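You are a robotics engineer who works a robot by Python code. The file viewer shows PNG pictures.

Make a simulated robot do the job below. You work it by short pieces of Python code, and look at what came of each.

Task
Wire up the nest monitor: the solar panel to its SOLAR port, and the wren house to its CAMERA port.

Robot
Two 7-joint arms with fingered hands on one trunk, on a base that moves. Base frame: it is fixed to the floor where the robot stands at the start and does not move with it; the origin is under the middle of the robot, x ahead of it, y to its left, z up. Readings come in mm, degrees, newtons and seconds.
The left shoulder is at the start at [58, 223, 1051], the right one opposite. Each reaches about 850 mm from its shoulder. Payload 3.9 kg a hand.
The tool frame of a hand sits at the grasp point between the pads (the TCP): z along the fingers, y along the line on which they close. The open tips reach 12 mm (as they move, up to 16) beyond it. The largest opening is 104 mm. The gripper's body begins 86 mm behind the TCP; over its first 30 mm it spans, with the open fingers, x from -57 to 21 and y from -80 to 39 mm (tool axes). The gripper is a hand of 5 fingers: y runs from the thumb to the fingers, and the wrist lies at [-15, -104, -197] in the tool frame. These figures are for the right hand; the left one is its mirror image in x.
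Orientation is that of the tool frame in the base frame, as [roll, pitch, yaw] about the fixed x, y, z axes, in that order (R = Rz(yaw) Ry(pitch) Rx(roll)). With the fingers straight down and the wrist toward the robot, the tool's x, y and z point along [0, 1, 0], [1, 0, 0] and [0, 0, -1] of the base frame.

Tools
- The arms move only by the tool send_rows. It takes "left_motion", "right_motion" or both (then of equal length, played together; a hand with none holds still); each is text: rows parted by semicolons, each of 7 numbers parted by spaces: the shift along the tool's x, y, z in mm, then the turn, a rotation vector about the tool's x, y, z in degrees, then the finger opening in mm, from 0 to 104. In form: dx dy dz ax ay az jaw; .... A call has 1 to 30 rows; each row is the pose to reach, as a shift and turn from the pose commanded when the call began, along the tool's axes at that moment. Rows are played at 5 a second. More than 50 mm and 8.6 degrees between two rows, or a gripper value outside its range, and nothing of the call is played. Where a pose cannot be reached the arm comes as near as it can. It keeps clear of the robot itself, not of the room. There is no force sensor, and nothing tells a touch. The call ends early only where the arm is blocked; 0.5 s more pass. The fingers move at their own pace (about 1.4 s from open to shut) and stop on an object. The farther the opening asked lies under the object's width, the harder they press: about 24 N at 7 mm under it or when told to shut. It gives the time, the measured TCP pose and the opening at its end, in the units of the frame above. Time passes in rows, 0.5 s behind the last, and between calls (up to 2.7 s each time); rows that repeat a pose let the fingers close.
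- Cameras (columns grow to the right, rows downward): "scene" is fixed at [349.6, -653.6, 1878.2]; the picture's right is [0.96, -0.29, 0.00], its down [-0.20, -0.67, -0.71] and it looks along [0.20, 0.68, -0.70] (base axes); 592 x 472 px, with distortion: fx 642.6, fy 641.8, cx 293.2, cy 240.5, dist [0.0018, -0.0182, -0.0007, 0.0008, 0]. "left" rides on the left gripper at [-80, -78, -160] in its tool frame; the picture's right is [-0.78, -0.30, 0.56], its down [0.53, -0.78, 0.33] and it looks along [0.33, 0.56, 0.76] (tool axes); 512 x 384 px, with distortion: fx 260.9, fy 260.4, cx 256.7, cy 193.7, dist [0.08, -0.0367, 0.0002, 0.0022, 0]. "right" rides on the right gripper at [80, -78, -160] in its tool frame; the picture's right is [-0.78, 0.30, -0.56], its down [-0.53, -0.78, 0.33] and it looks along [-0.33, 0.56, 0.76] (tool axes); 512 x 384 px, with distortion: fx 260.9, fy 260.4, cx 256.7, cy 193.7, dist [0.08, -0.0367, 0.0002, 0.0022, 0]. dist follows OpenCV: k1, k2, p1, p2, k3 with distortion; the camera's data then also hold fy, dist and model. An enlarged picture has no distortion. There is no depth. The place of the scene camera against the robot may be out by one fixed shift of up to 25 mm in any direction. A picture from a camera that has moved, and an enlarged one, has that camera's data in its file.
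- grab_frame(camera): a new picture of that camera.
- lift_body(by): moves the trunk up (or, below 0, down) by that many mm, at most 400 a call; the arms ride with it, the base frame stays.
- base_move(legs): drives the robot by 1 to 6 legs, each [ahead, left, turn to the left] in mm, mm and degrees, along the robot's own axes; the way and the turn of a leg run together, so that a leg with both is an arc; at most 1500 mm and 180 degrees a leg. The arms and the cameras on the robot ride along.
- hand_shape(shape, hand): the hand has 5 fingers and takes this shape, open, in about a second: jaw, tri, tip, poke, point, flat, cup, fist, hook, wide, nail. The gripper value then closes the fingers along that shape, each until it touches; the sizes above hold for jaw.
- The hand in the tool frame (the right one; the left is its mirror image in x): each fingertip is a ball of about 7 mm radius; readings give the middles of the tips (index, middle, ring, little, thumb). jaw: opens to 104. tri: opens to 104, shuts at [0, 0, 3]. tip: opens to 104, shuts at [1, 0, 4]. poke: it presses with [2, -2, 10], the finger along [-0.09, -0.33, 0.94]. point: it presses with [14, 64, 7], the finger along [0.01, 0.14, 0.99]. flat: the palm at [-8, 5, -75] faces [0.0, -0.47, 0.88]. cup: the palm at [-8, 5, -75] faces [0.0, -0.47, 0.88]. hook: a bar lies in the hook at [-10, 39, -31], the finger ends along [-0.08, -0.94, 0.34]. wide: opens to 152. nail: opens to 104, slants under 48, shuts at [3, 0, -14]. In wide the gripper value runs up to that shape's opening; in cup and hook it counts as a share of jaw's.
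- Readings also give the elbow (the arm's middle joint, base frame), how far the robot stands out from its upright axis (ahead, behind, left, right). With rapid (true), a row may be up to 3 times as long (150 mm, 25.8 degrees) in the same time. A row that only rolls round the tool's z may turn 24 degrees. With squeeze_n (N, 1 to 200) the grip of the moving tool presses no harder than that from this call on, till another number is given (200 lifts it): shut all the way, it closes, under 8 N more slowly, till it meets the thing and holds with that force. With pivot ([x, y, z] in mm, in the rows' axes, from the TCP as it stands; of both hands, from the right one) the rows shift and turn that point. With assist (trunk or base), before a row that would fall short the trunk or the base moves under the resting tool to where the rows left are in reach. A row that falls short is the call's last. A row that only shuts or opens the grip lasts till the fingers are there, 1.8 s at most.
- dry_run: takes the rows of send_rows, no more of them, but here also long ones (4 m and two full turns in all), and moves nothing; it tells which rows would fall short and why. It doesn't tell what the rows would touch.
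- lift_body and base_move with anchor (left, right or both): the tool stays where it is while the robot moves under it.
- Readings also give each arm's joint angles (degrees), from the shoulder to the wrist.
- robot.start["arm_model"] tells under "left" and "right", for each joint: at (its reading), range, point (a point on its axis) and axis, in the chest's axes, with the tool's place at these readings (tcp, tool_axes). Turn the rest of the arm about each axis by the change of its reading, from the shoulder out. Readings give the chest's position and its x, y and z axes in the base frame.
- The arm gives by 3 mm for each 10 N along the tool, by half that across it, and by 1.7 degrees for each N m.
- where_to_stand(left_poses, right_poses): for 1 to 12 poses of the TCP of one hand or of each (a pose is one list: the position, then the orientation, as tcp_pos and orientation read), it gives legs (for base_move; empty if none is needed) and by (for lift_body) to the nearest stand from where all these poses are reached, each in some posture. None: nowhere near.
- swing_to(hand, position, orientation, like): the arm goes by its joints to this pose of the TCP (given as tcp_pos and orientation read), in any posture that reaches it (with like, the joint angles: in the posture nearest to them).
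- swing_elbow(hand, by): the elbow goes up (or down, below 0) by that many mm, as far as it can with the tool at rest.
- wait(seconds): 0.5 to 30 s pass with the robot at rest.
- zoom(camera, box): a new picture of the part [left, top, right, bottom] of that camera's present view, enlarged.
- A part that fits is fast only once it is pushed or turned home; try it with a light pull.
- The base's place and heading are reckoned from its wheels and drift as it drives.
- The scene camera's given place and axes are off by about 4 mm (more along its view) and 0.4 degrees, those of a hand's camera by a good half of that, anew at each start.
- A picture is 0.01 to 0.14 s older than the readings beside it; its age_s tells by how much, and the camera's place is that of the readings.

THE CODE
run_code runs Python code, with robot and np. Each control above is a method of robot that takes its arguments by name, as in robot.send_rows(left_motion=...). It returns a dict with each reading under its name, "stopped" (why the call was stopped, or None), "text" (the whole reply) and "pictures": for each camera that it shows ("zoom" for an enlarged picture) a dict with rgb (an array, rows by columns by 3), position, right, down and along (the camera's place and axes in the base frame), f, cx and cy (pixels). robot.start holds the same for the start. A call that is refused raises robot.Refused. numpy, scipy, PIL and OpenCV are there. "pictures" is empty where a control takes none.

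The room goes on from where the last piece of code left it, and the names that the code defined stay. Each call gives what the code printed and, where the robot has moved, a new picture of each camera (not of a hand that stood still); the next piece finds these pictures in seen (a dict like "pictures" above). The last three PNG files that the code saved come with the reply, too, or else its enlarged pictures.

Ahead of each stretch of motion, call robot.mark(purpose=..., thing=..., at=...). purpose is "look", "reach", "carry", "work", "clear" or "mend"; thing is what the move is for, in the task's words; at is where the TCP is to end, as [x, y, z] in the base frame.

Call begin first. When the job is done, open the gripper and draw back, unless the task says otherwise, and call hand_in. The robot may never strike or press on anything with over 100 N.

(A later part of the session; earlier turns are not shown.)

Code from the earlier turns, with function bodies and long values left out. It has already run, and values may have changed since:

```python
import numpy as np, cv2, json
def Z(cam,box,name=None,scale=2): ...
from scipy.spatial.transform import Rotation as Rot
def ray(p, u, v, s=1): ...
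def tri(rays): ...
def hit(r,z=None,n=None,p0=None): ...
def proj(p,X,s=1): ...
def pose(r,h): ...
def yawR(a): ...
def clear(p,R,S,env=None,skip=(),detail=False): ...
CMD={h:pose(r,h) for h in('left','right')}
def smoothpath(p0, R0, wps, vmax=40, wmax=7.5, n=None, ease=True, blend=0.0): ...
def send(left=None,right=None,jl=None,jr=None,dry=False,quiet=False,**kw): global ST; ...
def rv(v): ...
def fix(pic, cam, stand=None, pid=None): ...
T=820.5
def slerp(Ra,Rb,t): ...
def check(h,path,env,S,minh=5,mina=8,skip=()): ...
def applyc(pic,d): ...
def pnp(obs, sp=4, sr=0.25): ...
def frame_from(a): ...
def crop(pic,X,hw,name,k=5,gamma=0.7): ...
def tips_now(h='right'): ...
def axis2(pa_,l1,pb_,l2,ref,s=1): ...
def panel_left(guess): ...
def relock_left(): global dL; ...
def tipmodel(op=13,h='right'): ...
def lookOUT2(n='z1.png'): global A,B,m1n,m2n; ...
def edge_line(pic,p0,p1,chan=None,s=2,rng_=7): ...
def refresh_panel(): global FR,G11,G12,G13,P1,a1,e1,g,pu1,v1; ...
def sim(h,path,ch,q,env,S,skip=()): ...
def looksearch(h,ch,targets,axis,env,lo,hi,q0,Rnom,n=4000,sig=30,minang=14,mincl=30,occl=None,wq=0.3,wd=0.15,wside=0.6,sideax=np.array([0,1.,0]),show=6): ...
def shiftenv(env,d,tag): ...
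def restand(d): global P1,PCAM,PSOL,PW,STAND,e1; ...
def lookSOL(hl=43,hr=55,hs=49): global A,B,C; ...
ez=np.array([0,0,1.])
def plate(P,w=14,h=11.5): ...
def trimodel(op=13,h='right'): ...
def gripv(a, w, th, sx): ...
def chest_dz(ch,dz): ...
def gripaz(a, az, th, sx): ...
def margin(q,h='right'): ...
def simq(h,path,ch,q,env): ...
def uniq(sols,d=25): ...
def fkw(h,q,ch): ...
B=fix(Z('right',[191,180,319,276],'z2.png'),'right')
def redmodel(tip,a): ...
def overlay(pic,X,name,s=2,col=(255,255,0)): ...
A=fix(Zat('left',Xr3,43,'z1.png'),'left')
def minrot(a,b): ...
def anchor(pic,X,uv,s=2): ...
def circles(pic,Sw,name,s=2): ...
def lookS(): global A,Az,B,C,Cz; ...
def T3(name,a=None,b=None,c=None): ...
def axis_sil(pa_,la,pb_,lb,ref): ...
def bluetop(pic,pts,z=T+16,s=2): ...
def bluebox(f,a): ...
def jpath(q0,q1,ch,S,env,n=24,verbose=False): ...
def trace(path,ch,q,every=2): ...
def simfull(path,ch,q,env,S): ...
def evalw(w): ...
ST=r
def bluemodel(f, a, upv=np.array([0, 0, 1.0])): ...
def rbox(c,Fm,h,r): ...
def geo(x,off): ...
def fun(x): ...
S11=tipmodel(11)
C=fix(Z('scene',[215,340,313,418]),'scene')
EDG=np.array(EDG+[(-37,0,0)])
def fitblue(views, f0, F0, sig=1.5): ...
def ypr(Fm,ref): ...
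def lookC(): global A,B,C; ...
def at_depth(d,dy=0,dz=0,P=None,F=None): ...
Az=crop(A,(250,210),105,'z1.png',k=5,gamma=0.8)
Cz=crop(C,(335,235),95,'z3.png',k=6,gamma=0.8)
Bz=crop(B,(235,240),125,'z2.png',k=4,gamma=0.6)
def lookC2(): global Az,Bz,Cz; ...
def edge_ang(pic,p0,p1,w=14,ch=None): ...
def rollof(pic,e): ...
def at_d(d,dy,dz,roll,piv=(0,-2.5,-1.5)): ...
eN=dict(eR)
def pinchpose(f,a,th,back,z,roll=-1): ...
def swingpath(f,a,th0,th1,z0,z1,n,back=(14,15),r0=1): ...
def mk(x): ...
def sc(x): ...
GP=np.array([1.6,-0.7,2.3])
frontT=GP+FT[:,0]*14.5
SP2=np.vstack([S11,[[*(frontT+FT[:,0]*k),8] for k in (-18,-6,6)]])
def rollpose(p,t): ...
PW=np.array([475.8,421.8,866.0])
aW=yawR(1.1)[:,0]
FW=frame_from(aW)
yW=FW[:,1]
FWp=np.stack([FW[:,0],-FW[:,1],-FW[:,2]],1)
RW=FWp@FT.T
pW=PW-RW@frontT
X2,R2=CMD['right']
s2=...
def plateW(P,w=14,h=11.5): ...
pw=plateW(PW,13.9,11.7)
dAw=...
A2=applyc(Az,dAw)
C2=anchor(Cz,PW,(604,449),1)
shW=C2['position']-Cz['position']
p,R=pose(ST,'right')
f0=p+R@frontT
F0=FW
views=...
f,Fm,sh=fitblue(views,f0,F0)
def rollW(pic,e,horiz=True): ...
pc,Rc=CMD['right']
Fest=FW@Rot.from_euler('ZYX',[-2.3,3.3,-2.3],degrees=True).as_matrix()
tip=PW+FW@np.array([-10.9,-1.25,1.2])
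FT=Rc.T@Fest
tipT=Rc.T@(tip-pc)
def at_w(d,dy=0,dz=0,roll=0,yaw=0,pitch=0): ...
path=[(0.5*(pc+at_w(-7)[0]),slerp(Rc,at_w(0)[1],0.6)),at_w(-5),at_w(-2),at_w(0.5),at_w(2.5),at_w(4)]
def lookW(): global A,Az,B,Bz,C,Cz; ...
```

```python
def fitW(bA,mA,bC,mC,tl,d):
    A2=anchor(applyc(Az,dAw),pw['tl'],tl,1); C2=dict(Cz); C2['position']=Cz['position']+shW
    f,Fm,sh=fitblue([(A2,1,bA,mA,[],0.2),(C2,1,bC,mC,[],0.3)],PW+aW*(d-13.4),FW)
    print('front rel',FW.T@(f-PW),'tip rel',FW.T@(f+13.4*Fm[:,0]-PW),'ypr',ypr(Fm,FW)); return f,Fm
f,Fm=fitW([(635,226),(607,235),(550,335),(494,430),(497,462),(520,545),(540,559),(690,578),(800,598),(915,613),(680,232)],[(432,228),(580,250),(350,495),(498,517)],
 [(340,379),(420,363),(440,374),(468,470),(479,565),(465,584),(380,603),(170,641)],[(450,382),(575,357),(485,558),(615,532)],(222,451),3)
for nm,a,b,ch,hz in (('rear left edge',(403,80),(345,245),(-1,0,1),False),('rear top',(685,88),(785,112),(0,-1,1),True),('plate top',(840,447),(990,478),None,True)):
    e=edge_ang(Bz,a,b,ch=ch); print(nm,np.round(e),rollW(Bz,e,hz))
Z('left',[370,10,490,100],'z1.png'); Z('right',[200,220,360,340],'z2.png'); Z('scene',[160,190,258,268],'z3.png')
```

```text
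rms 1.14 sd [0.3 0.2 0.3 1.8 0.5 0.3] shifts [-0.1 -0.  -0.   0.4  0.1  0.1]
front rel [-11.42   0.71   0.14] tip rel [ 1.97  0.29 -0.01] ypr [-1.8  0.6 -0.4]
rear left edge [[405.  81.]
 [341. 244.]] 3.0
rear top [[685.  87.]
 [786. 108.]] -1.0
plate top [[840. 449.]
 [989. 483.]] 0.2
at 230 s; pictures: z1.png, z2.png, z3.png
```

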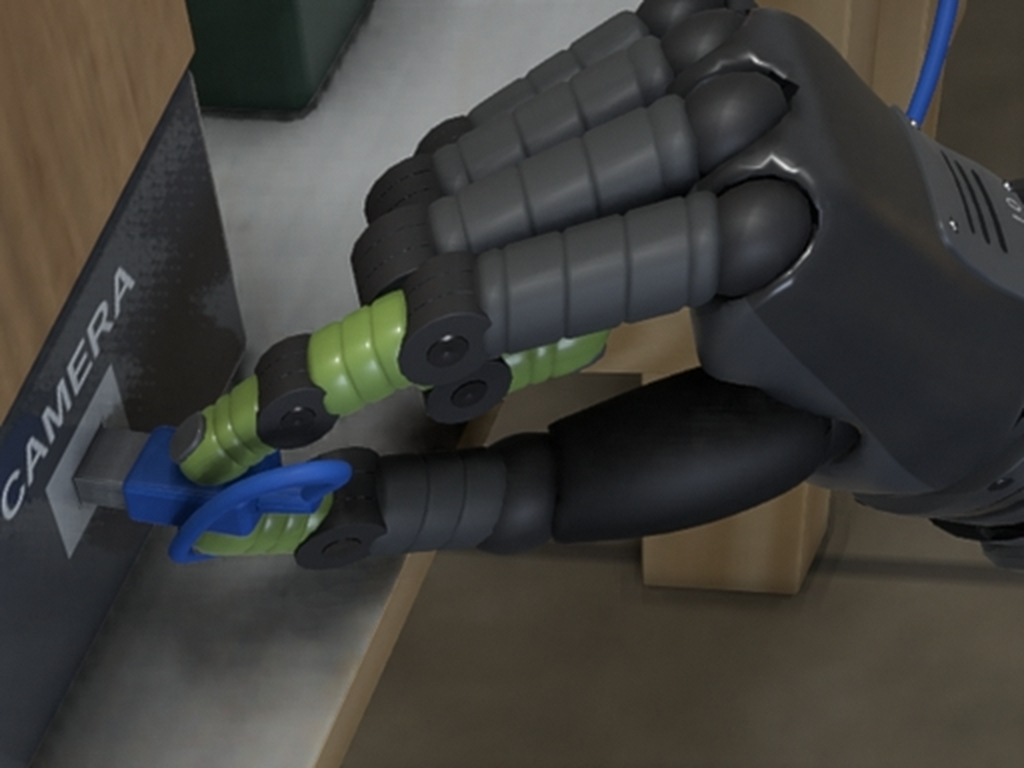

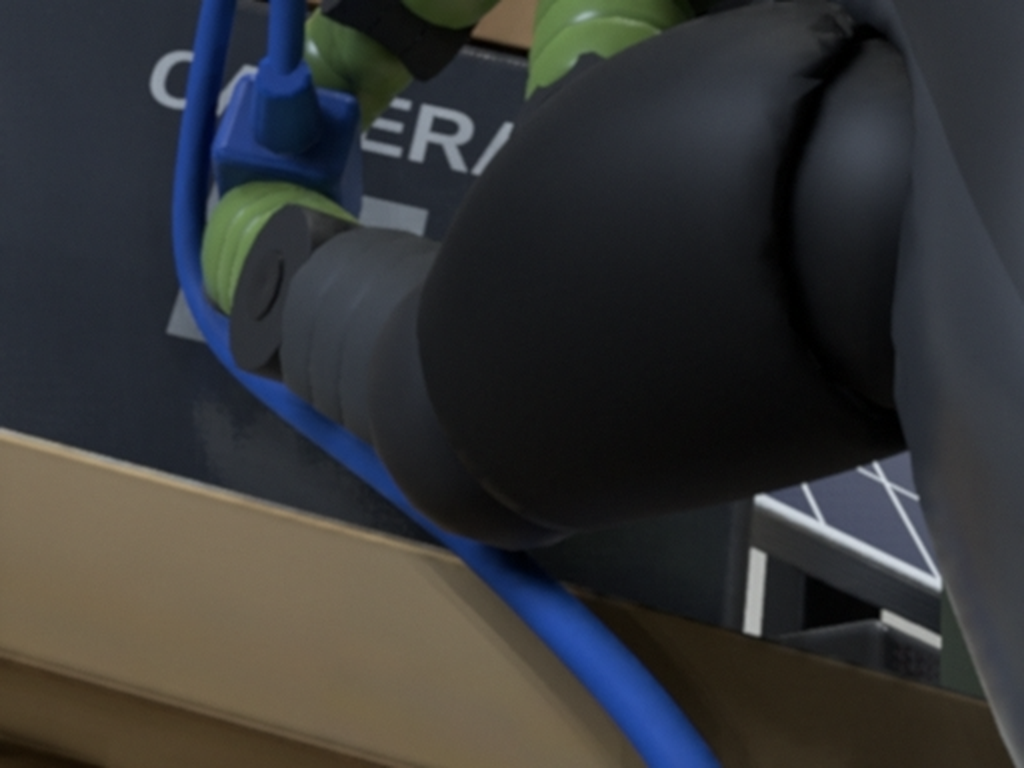

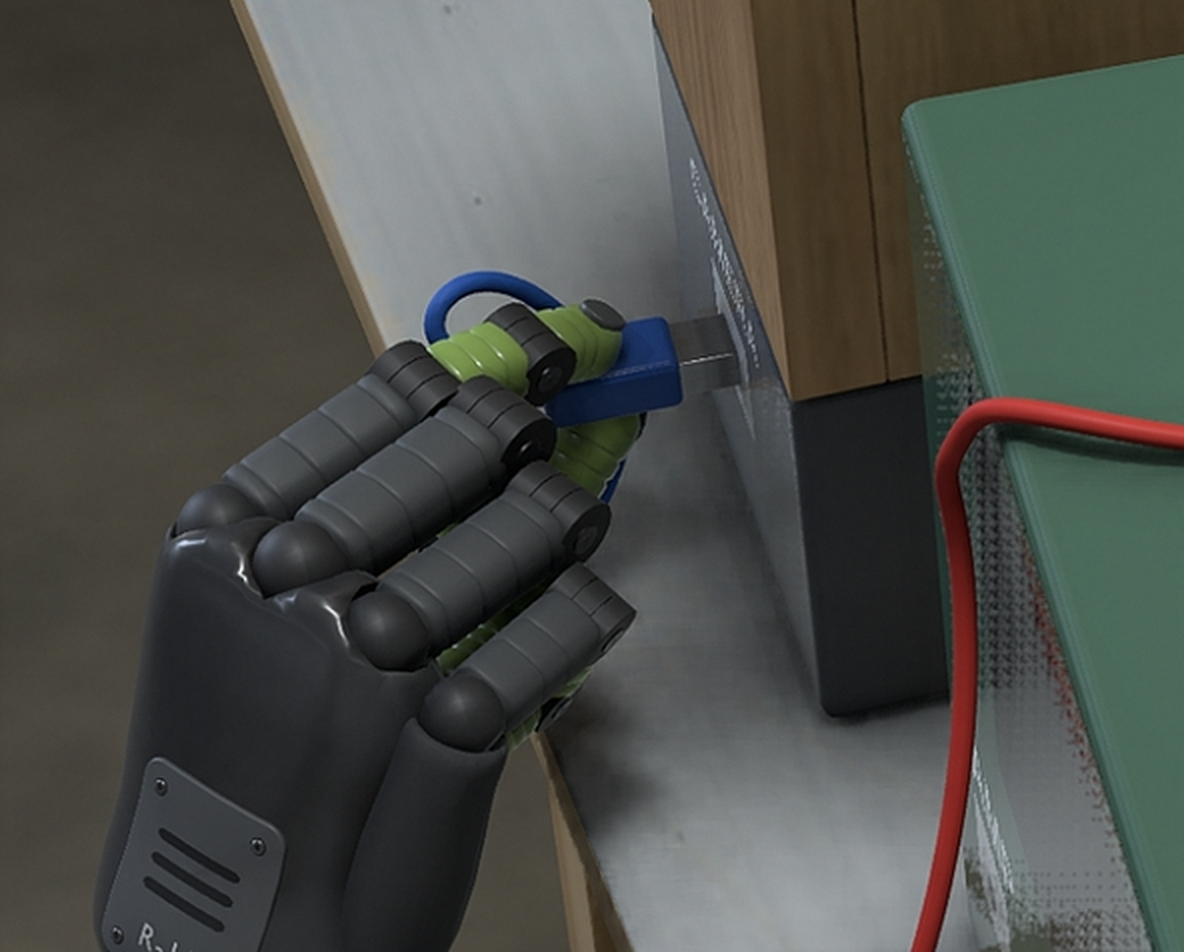

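```python
path=[at_w(5.5,0,-0.2),at_w(7.5,0,-0.4),at_w(9.5,0,-0.4),at_w(11,0,-0.4)]
r=send(right=path,squeeze_n=11)
lookW(); print(ST['right_fingertips'])
```

```text
right t 230.6 pos [453.6 419.  864.2] err [-2.75  0.07  1.07] ang err [-0.02  0.08 -0.09] open 9.0 q [5.3, 13.6, -35.1, 77.9, 9.7, 60.3, 6.1] elbow [66.0, 155.9, 845.8]
["right joints allow a turn about the tool's z of: [70.0, -120.0]"]
[[3.3, 10.1, 4.1], [-8.2, -1.6, -58.4], [-26.0, -4.1, -64.6], [-37.0, -6.0, -71.2], [1.1, -9.5, 2.1]]
at 231 s; pictures: scene, right, z1.png, z3.png, z2.png
```

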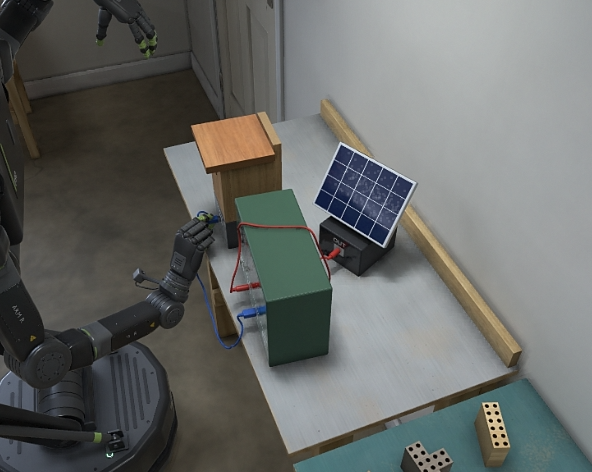

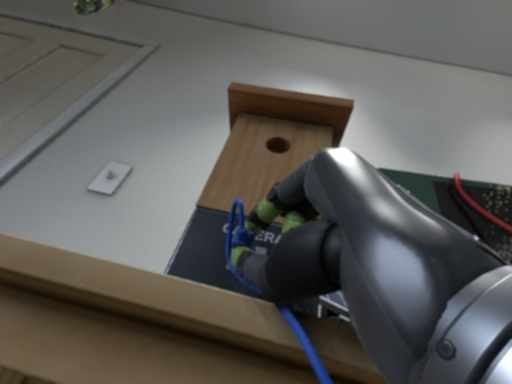

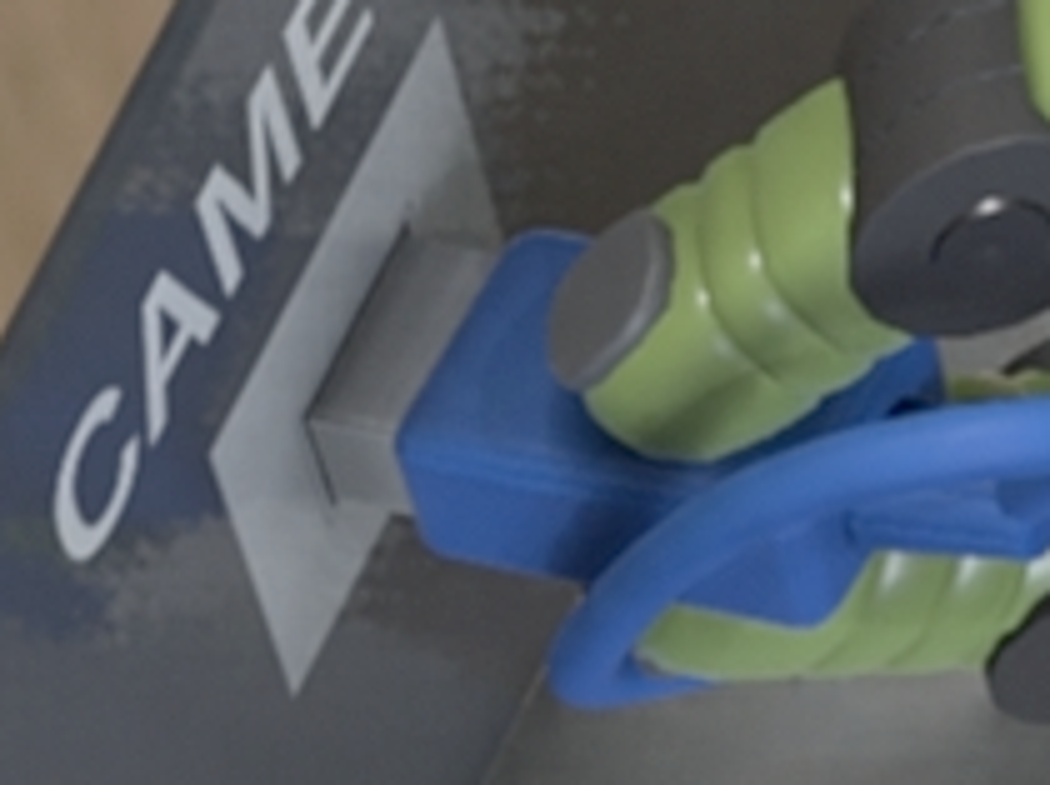

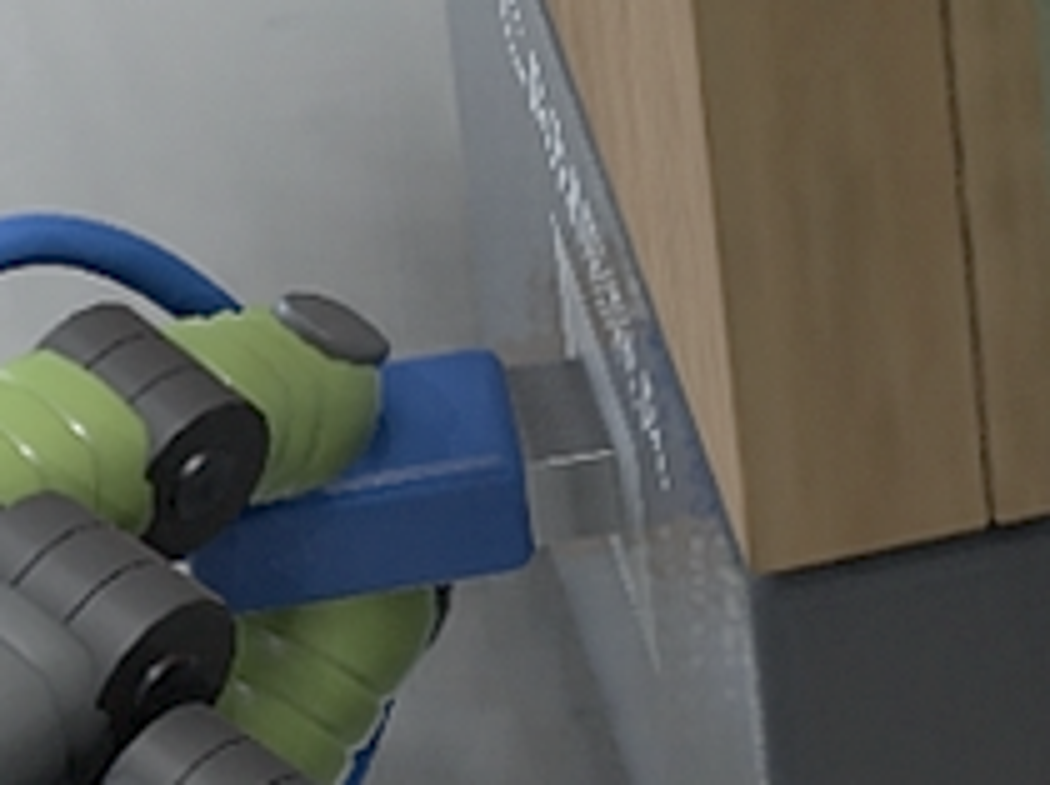

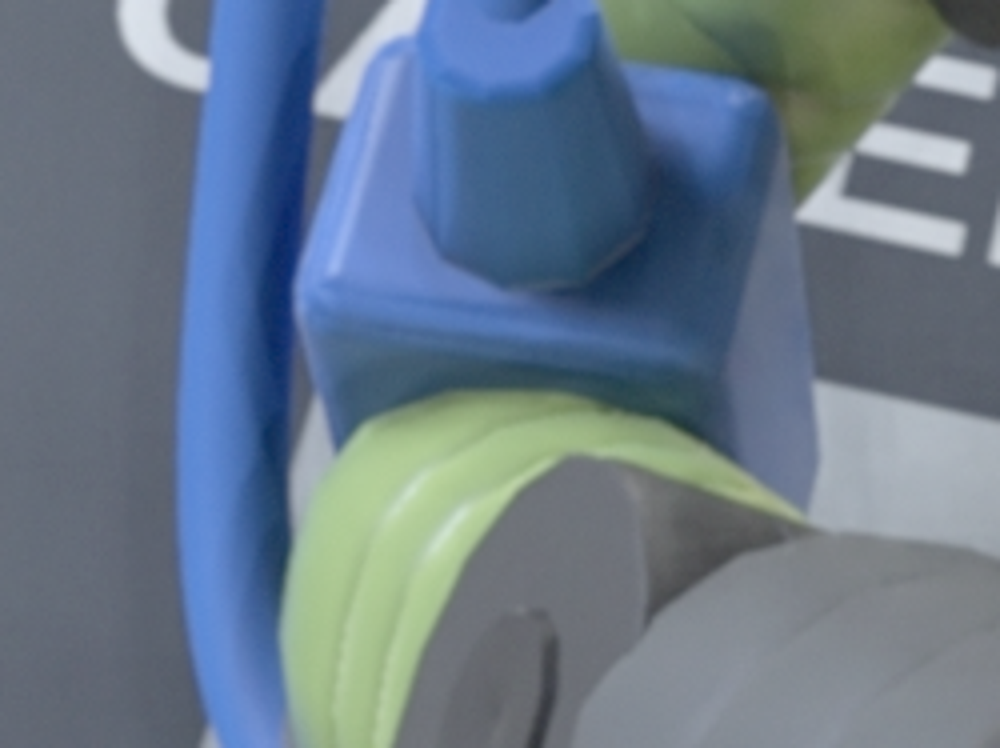

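```python
f,Fm=fitW([(545,230),(515,238),(455,338),(396,435),(398,465),(420,540),(440,556),(585,586),(700,607),(810,627),(590,237)],[(418,232),(497,252),(338,498),(405,515)],
 [(395,361),(480,350),(500,362),(524,455),(534,550),(520,567),(440,583),(240,612)],[(512,368),(575,359),(540,545),(615,534)],(210,456),6.5)
for nm,a,b,ch,hz in (('rear top',(635,62),(745,80),(0,-1,1),True),('plate top',(835,384),(990,417),None,True),('rear bottom',(350,305),(680,365),None,True)):
    e=edge_ang(Bz,a,b,ch=ch); print(nm,np.round(e),rollW(Bz,e,hz))
```

```text
rms 1.25 sd [0.3 0.2 0.3 1.6 0.5 0.4] shifts [-0.1 -0.  -0.   0.3  0.1  0.1]
front rel [-6.8   0.81  0.13] tip rel [ 6.55 -0.3  -0.16] ypr [-4.7  1.2 -1.5]
rear top [[635.  61.]
 [745.  77.]] -4.3
plate top [[835. 384.]
 [990. 419.]] 0.2
rear bottom [[349. 315.]
 [680. 363.]] -4.6
at 231 s; pictures: none, as the robot has not moved
```

```python
path=[at_w(11.2,-0.5,-0.7,1.2,1.5),at_w(12,-1.0,-0.9,2.5,3),at_w(13.5,-1.2,-0.9,2.8,3),at_w(15,-1.3,-0.9,2.8,3)]
print(clear(*at_w(13.4,-1.3,-0.9,2.8,3),S11,eN,detail=True)['table'])
r=send(right=path)
lookW(); print(ST['right_fingertips'])
```

```text
(0.8, [0.0, -23.0, -56.0])
right t 231.7 pos [454.3 417.1 864.8] err [-6.27  0.86  2.29] ang err [ 0.27  0.22 -0.04] open 8.6 q [7.1, 13.9, -36.1, 75.2, 10.6, 63.2, 10.4] elbow [77.5, 153.4, 851.3]
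["right joints allow a turn about the tool's z of: [80.0, -130.0]"]
[[3.3, 10.1, 4.1], [-8.2, -1.6, -58.4], [-26.0, -4.1, -64.6], [-37.0, -6.0, -71.2], [2.4, -9.3, 2.1]]
at 232 s; pictures: scene, right, z1.png, z3.png, z2.png
```

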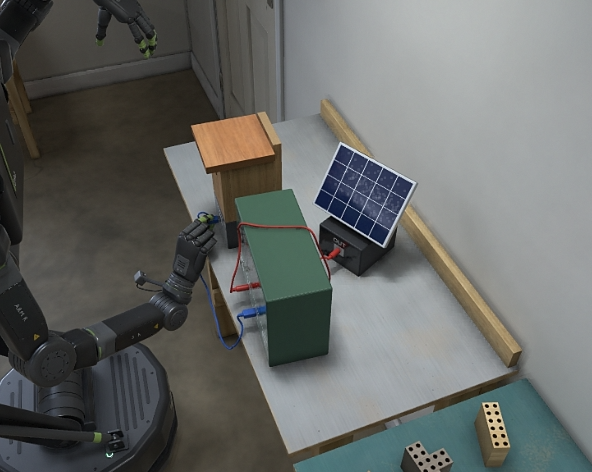

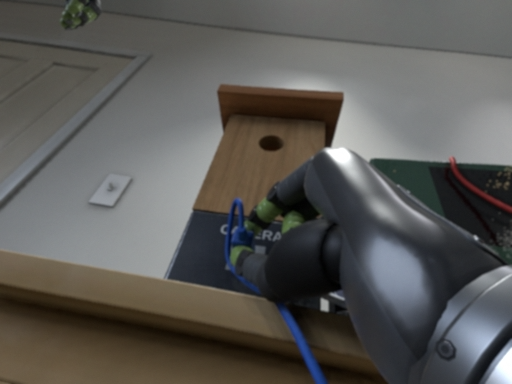

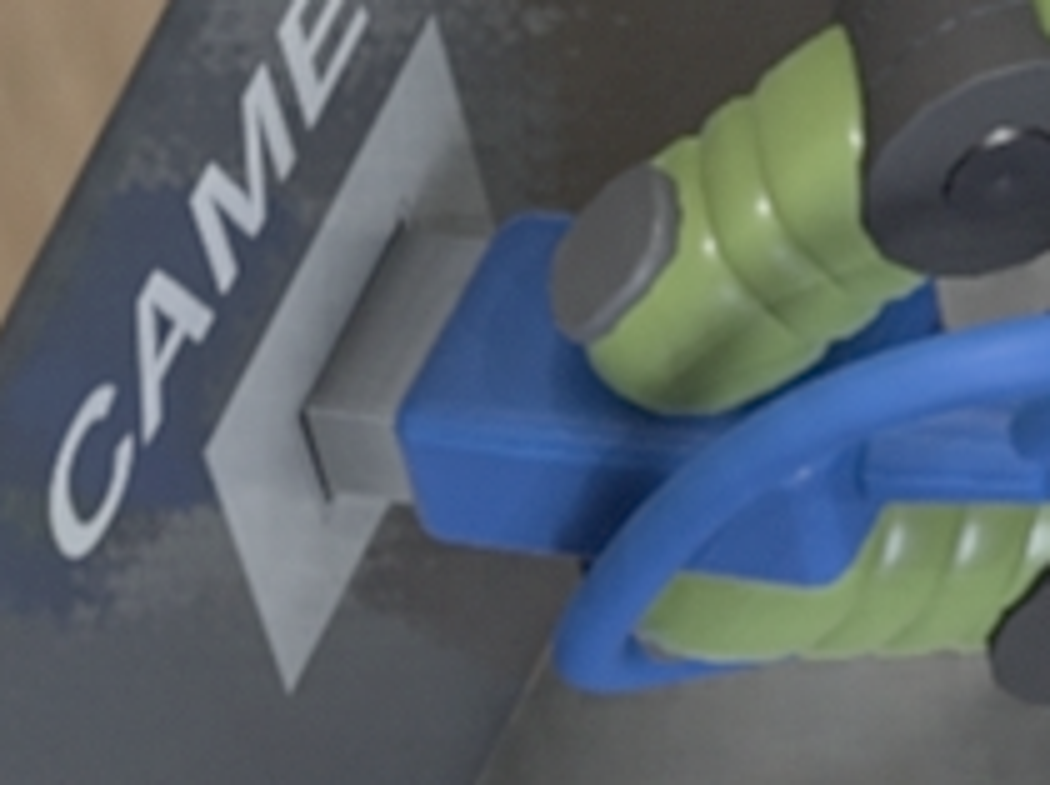

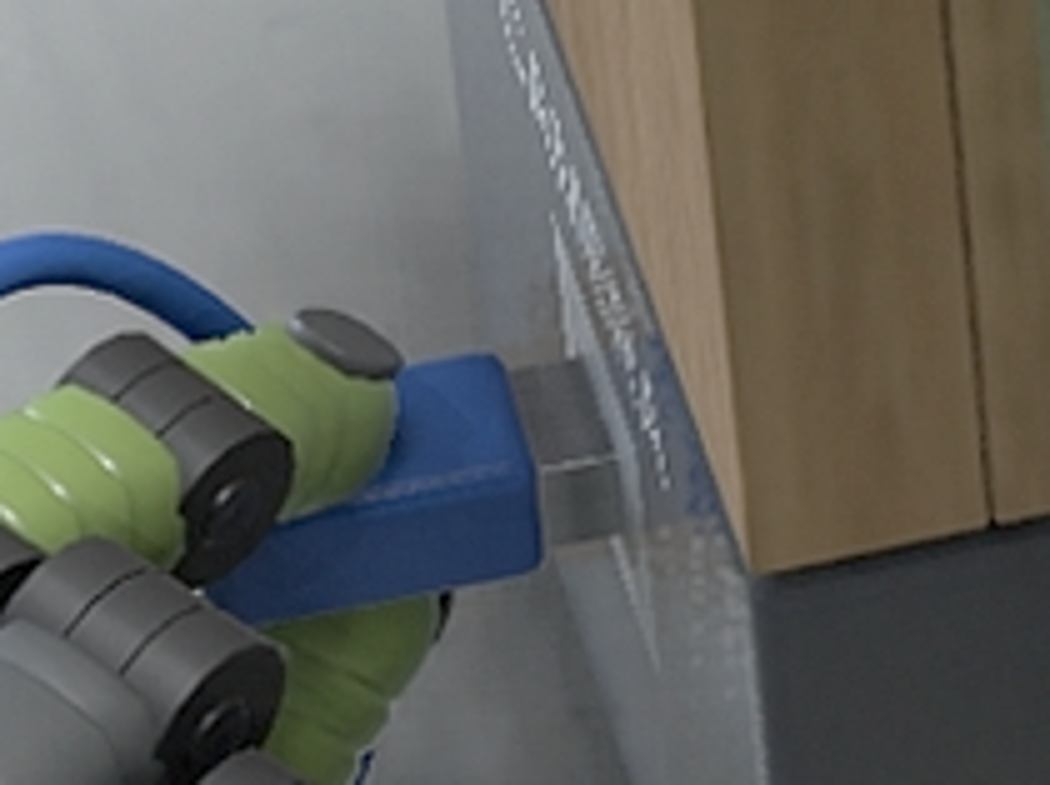

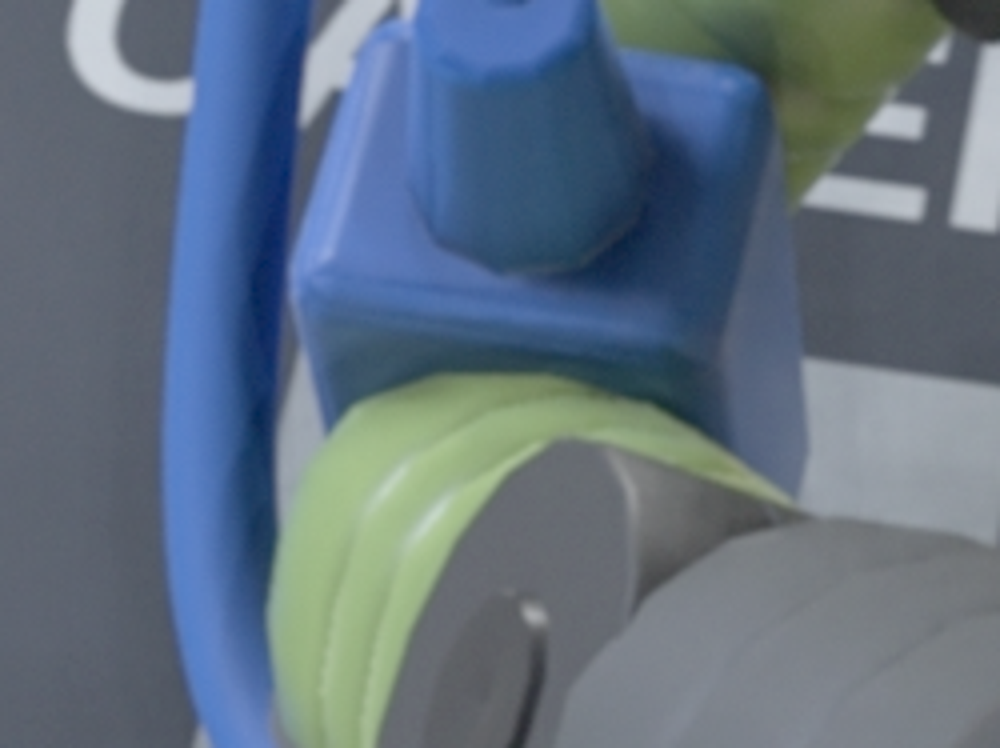

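```python
Aw=fix(Z('left',[370,25,470,100],'z1.png'),'left'); Bw=fix(Z('right',[220,245,330,328]),'right'); crop(Bw,(256,192),256,'z2.png',k=2,gamma=0.5)
f,Fm=fitW([(540,211),(510,219),(453,320),(397,415),(399,447),(422,525),(442,541),(580,559),(700,573),(815,587),(570,214)],[(412,226),(490,237),(335,493),(410,505)],
 [(405,368),(485,353),(503,363),(531,458),(542,555),(528,572),(440,592),(265,626)],[(515,370),(575,358),(548,549),(615,535)],(204,453),6.8)
p,R=pose(ST,'right'); print(clear(p,R,S11,eN,detail=True)['table'])
Xe=[hit(ray(Aw,*u,2),T) for u in ((440,700),(520,520))]; print(Xe)
```

```text
rms 1.11 sd [0.3 0.2 0.3 1.6 0.5 0.3] shifts [-0.1 -0.  -0.   0.3  0.1  0.1]
front rel [-6.57  0.29  0.22] tip rel [ 6.82  0.05 -0.15] ypr [-1.   1.6  1.9]
(5.0, [0.0, -23.0, -50.0])
[array([414.94, 438.05, 820.5 ]), array([417.88, 404.07, 820.5 ])]
at 232 s; pictures: z1.png, z2.png
```

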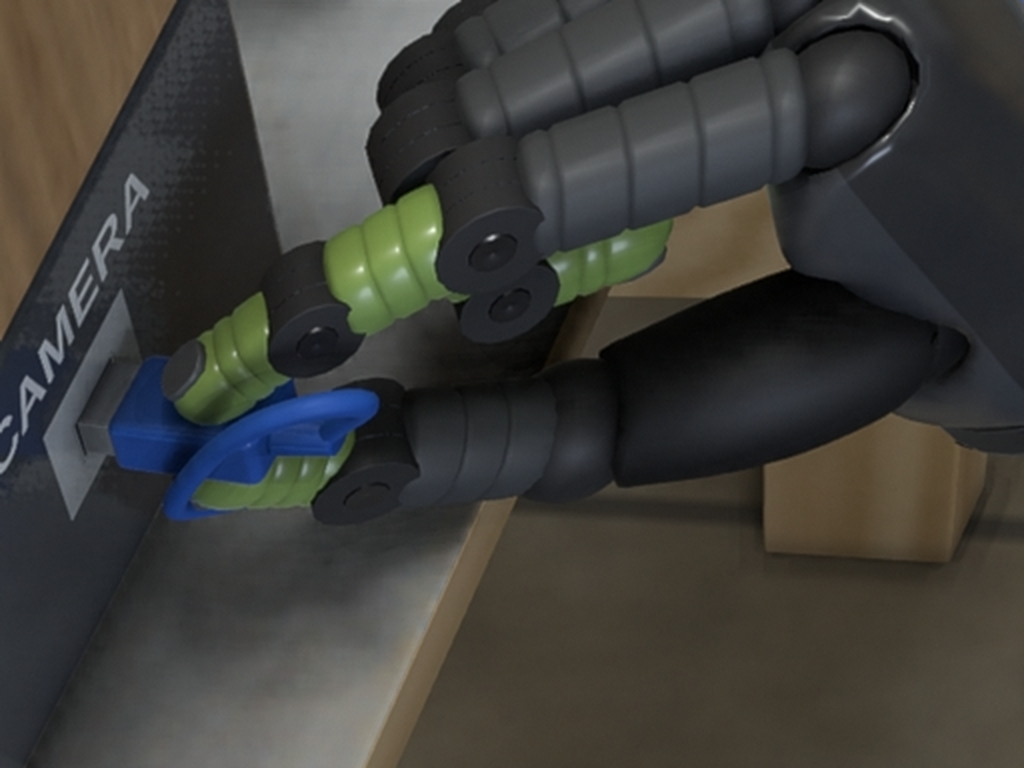

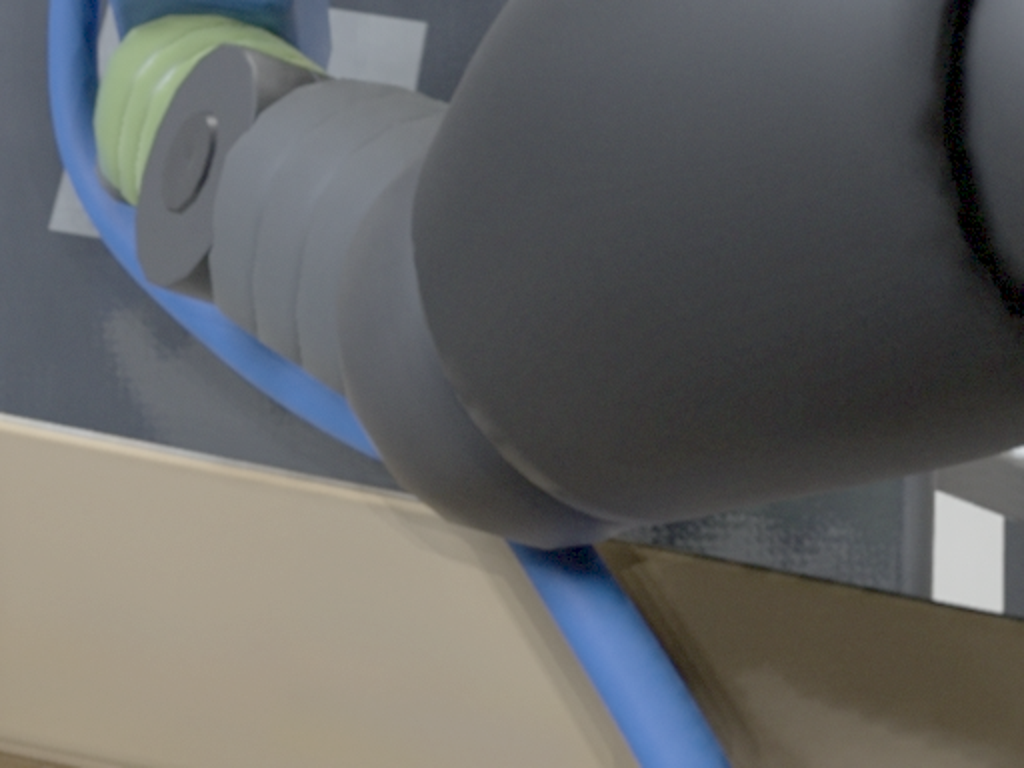

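```python
Xk,e=tri([ray(Aw,572,432,2),ray(Bw,555,335,2)]); print('knuckle',Xk,e,'radius',213/2/Bw['f']*np.linalg.norm(Xk-Bw['position']),70/2/Aw['f']*np.linalg.norm(Xk-Aw['position']))
print('tool',R.T@(Xk-p))
# table's top front edge: intersect the two camera planes
def plane(pic,a,b): o,d1=ray(pic,*a,2); d2=ray(pic,*b,2)[1]; n=np.cross(d1,d2); return n/np.linalg.norm(n),o
n1,o1=plane(Aw,(357,768),(482,500)); n2,o2=plane(Bw,(0,412),(1020,620))
for y in (390,420):
    X=np.linalg.solve(np.array([n1,n2,[0,1,0]]),[n1@o1,n2@o2,y]); print('edge',X)
Xc,e=tri([ray(Aw,95,405,2),ray(Cz,604,449,1)]); print('port',Xc,e)
for pit in (0,6,9,12):
    Q=rv(yW*pit); c=p+R@GP; k=c+Q@(Xk-c)+aW*6.5; print(pit,k.round(1), clear(c+Q@(p-c)+aW*6.5,Q@R,S11,eN,detail=True)['wren'])
```

```text
knuckle [416.13 391.39 823.96] [1.7, 1.7] radius 12.378749735425435 15.256951011579286
tool [  1.94 -34.62 -50.83]
edge [427.56 390.   816.55]
edge [425.39 420.   816.93]
port [475.3  421.74 867.89] [0.8, 0.8]
0 [422.6 391.5 824. ] (3.7, [0.0, -11.0, 3.0])
6 [418.6 391.4 828.3] (3.8, [1.0, 11.0, 5.0])
9 [416.8 391.4 830.6] (3.2, [1.0, 11.0, 5.0])
12 [415.1 391.4 833.1] (2.7, [1.0, 11.0, 5.0])
at 232 s; pictures: none, as the robot has not moved
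```

```python
GPw=np.array([1.0,-0.8,3.0])
def at_p(d,dy,dz,roll,yaw,pit):
    p_,R_=at_w(d,dy,dz,roll,0); c=p_+R_@GPw; Q=yawR(yaw)@rv(yW*pit); return (c+Q@(p_-c),Q@R_)
path=[at_p(10,-1.6,-0.6,2,2,0),at_p(7.5,-0.8,-0.3,1,1,0.5),at_p(7.3,-0.6,-0.3,0.8,0.5,2),at_p(6.5,-0.5,-0.3,0.6,0,5.5),at_p(6,-0.5,-0.3,0.6,0,8.5),at_p(6,-0.5,-0.3,0.6,0,9),at_p(6,-0.5,-0.3,0.6,0,9)]
check('right',path+[at_p(13,-0.5,-0.3,0.6,0,9)],eN,S11,minh=2)
robot.mark(purpose='mend',thing='blue plug in the wren house CAMERA port',at=[float(x) for x in path[-1][0]])
r=send(right=path,jr=[0,0,14,14,14,14,0],squeeze_n=11)
lookW(); print(ST['right_fingertips'])
```

```text
check right True n 8 ik True hand (3.1, 'table', [0.0, -23.0, -50.0], 0) arm (81.1, 'table', 0) margin 36 torso 62.2 q_end [  3.  15. -34.  84.  13.  49.   8.] elbow [ 50. 151. 850.]
right t 234.3 pos [451.2 415.7 864.4] err [-0.25 -2.66  0.9 ] ang err [-0.14 -0.05 -0.08] open 6.3 q [1.1, 15.2, -33.9, 86.7, 12.9, 48.5, 7.0] elbow [47.3, 146.7, 849.1]
["right joints allow a turn about the tool's z of: [50.0, -120.0]"]
[[1.5, 10.1, 4.3], [-8.7, -3.0, -51.9], [-24.9, -7.6, -61.1], [-36.3, -8.7, -65.7], [0.1, -11.3, 3.7]]
at 234 s; pictures: scene, right, z1.png, z3.png, z2.png
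```

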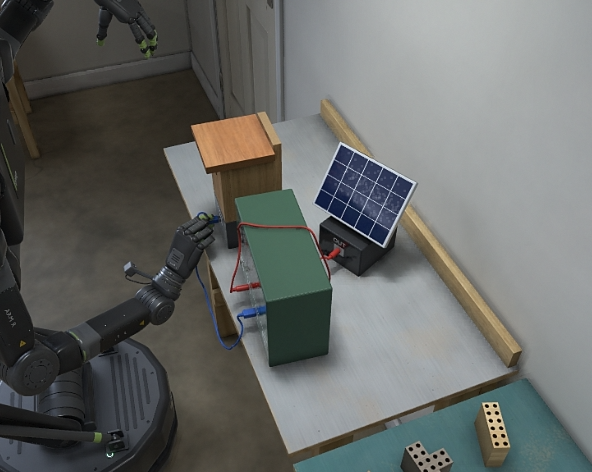

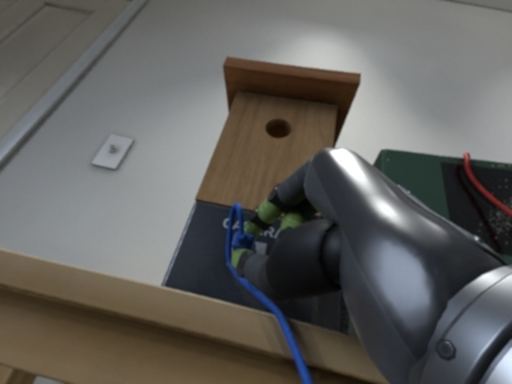

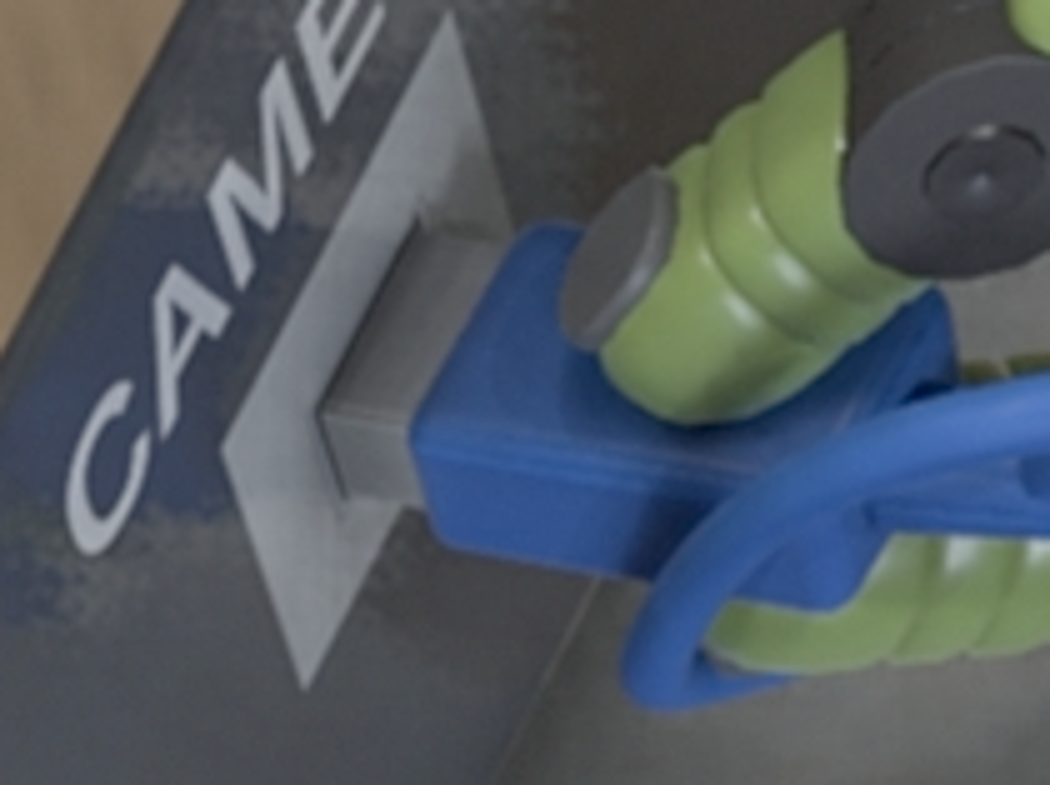

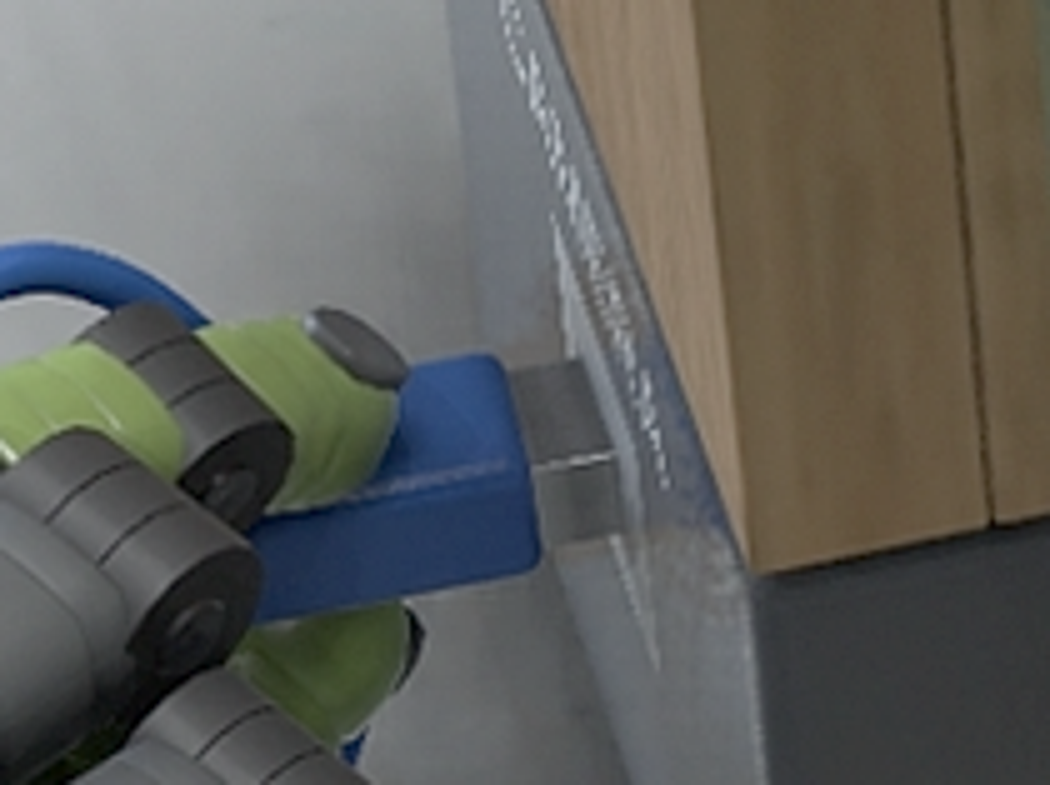

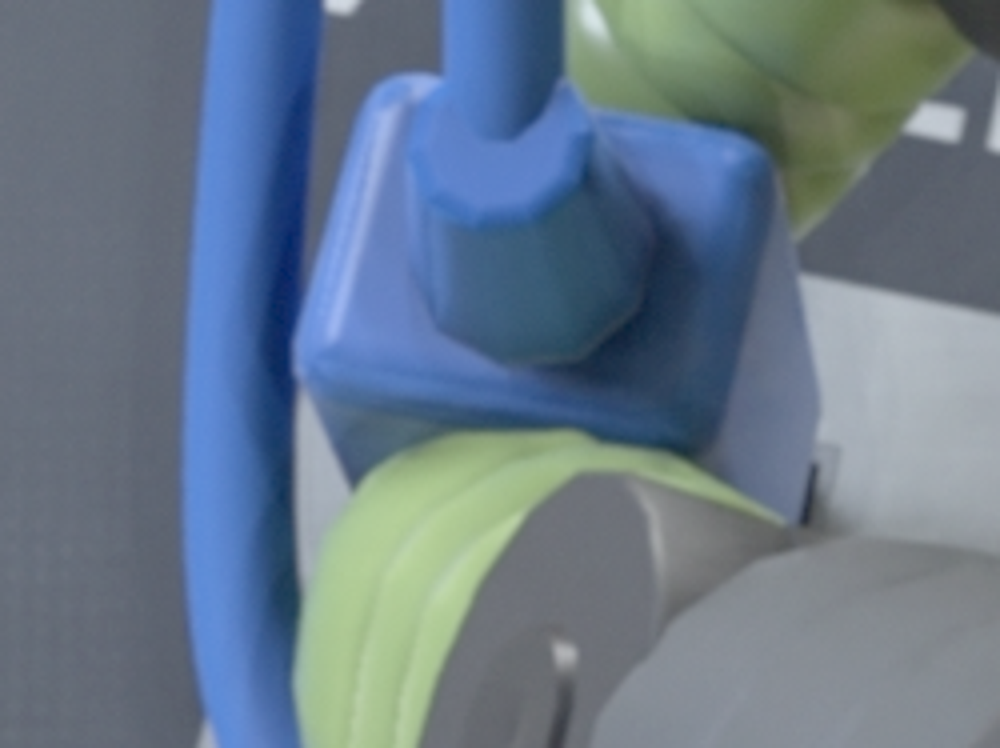

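```python
f,Fm=fitW([(555,222),(525,230),(468,328),(409,425),(411,455),(434,535),(454,551),(600,577),(720,596),(830,610),(583,226)],[(428,226),(510,243),(350,494),(420,507)],
 [(410,367),(483,353),(501,363),(529,458),(540,553),(526,571),(410,596),(260,623)],[(513,371),(575,358),(546,547),(615,534)],(220,450),6.8)
for nm,a,b,ch,hz in (('rear top',(605,112),(735,131),(0,-1,1),True),('plate top',(815,275),(990,311),None,True),('left',(358,115),(308,320),(-1,0,1),False)):
    e=edge_ang(Bz,a,b,ch=ch); print(nm,np.round(e),rollW(Bz,e,hz))
Bw=fix(Z('right',[220,245,330,328]),'right'); crop(Bw,(256,192),256,'z2.png',k=2,gamma=0.5)
```

```text
rms 1.31 sd [0.3 0.2 0.3 1.7 0.5 0.4] shifts [-0.1 -0.  -0.   0.3  0.1  0.1]
front rel [-6.61  0.63 -0.02] tip rel [ 6.77 -0.06 -0.08] ypr [-3.   0.3 -0.2]
rear top [[606. 108.]
 [735. 128.]] -3.3
plate top [[815. 276.]
 [990. 313.]] 0.1
left [[354. 114.]
 [304. 319.]] -2.1
at 234 s; pictures: z2.png
```

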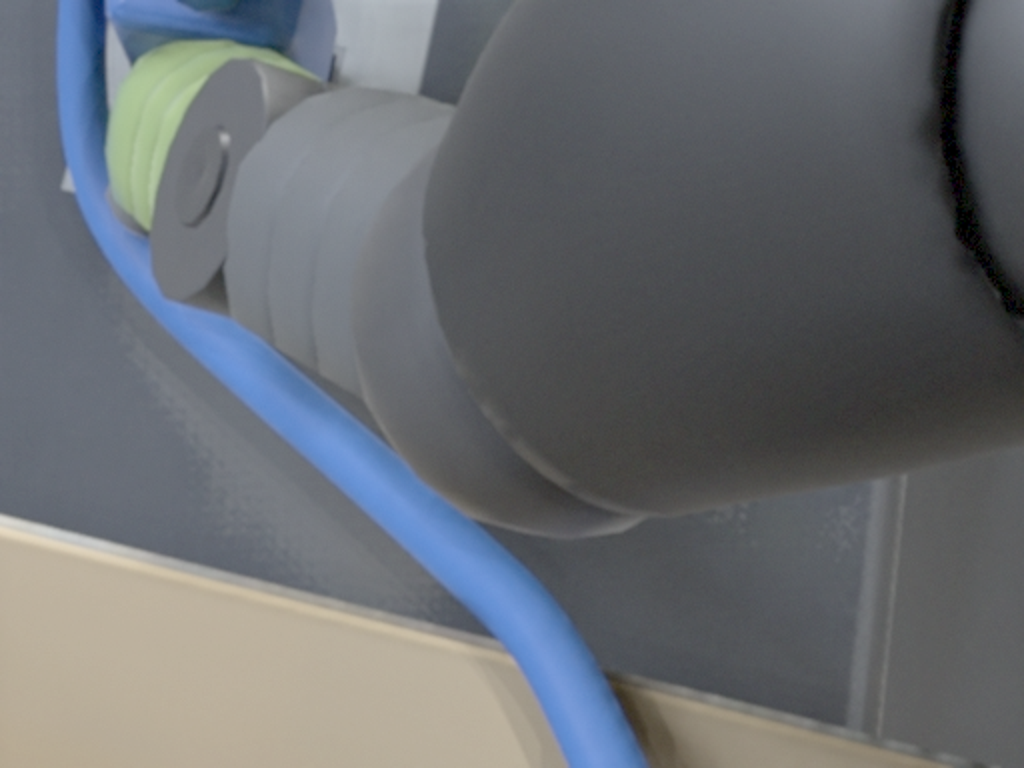

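```python
robot.mark(purpose='work',thing='blue plug into the wren house CAMERA port',at=[float(x) for x in at_p(12.4,-1.5,-0.3,1.5,1.5,9)[0]])
path=[at_p(7,-1.3,-0.3,1.2,1,9),at_p(9,-2.0,-0.4,1.6,1.8,9),at_p(11,-2.3,-0.4,1.7,2,9),at_p(13,-2.4,-0.4,1.7,2,9),at_p(14.5,-2.4,-0.4,1.7,2,9)]
r=send(right=path)
lookW(); print(ST['right_fingertips'])
```

```text
right t 235.7 pos [455.8 415.7 864.9] err [-4.27 -0.91  1.54] ang err [-0.23 -0.09  0.02] open 6.4 q [2.8, 16.1, -34.7, 85.2, 13.3, 49.6, 9.8] elbow [54.7, 140.1, 849.4]
["right joints allow a turn about the tool's z of: [60.0, -130.0]"]
[[1.9, 9.9, 3.6], [-9.4, -1.8, -59.7], [-25.2, -4.9, -64.7], [-37.0, -4.1, -71.6], [0.4, -11.0, 3.2]]
at 236 s; pictures: scene, right, z1.png, z3.png, z2.png
```

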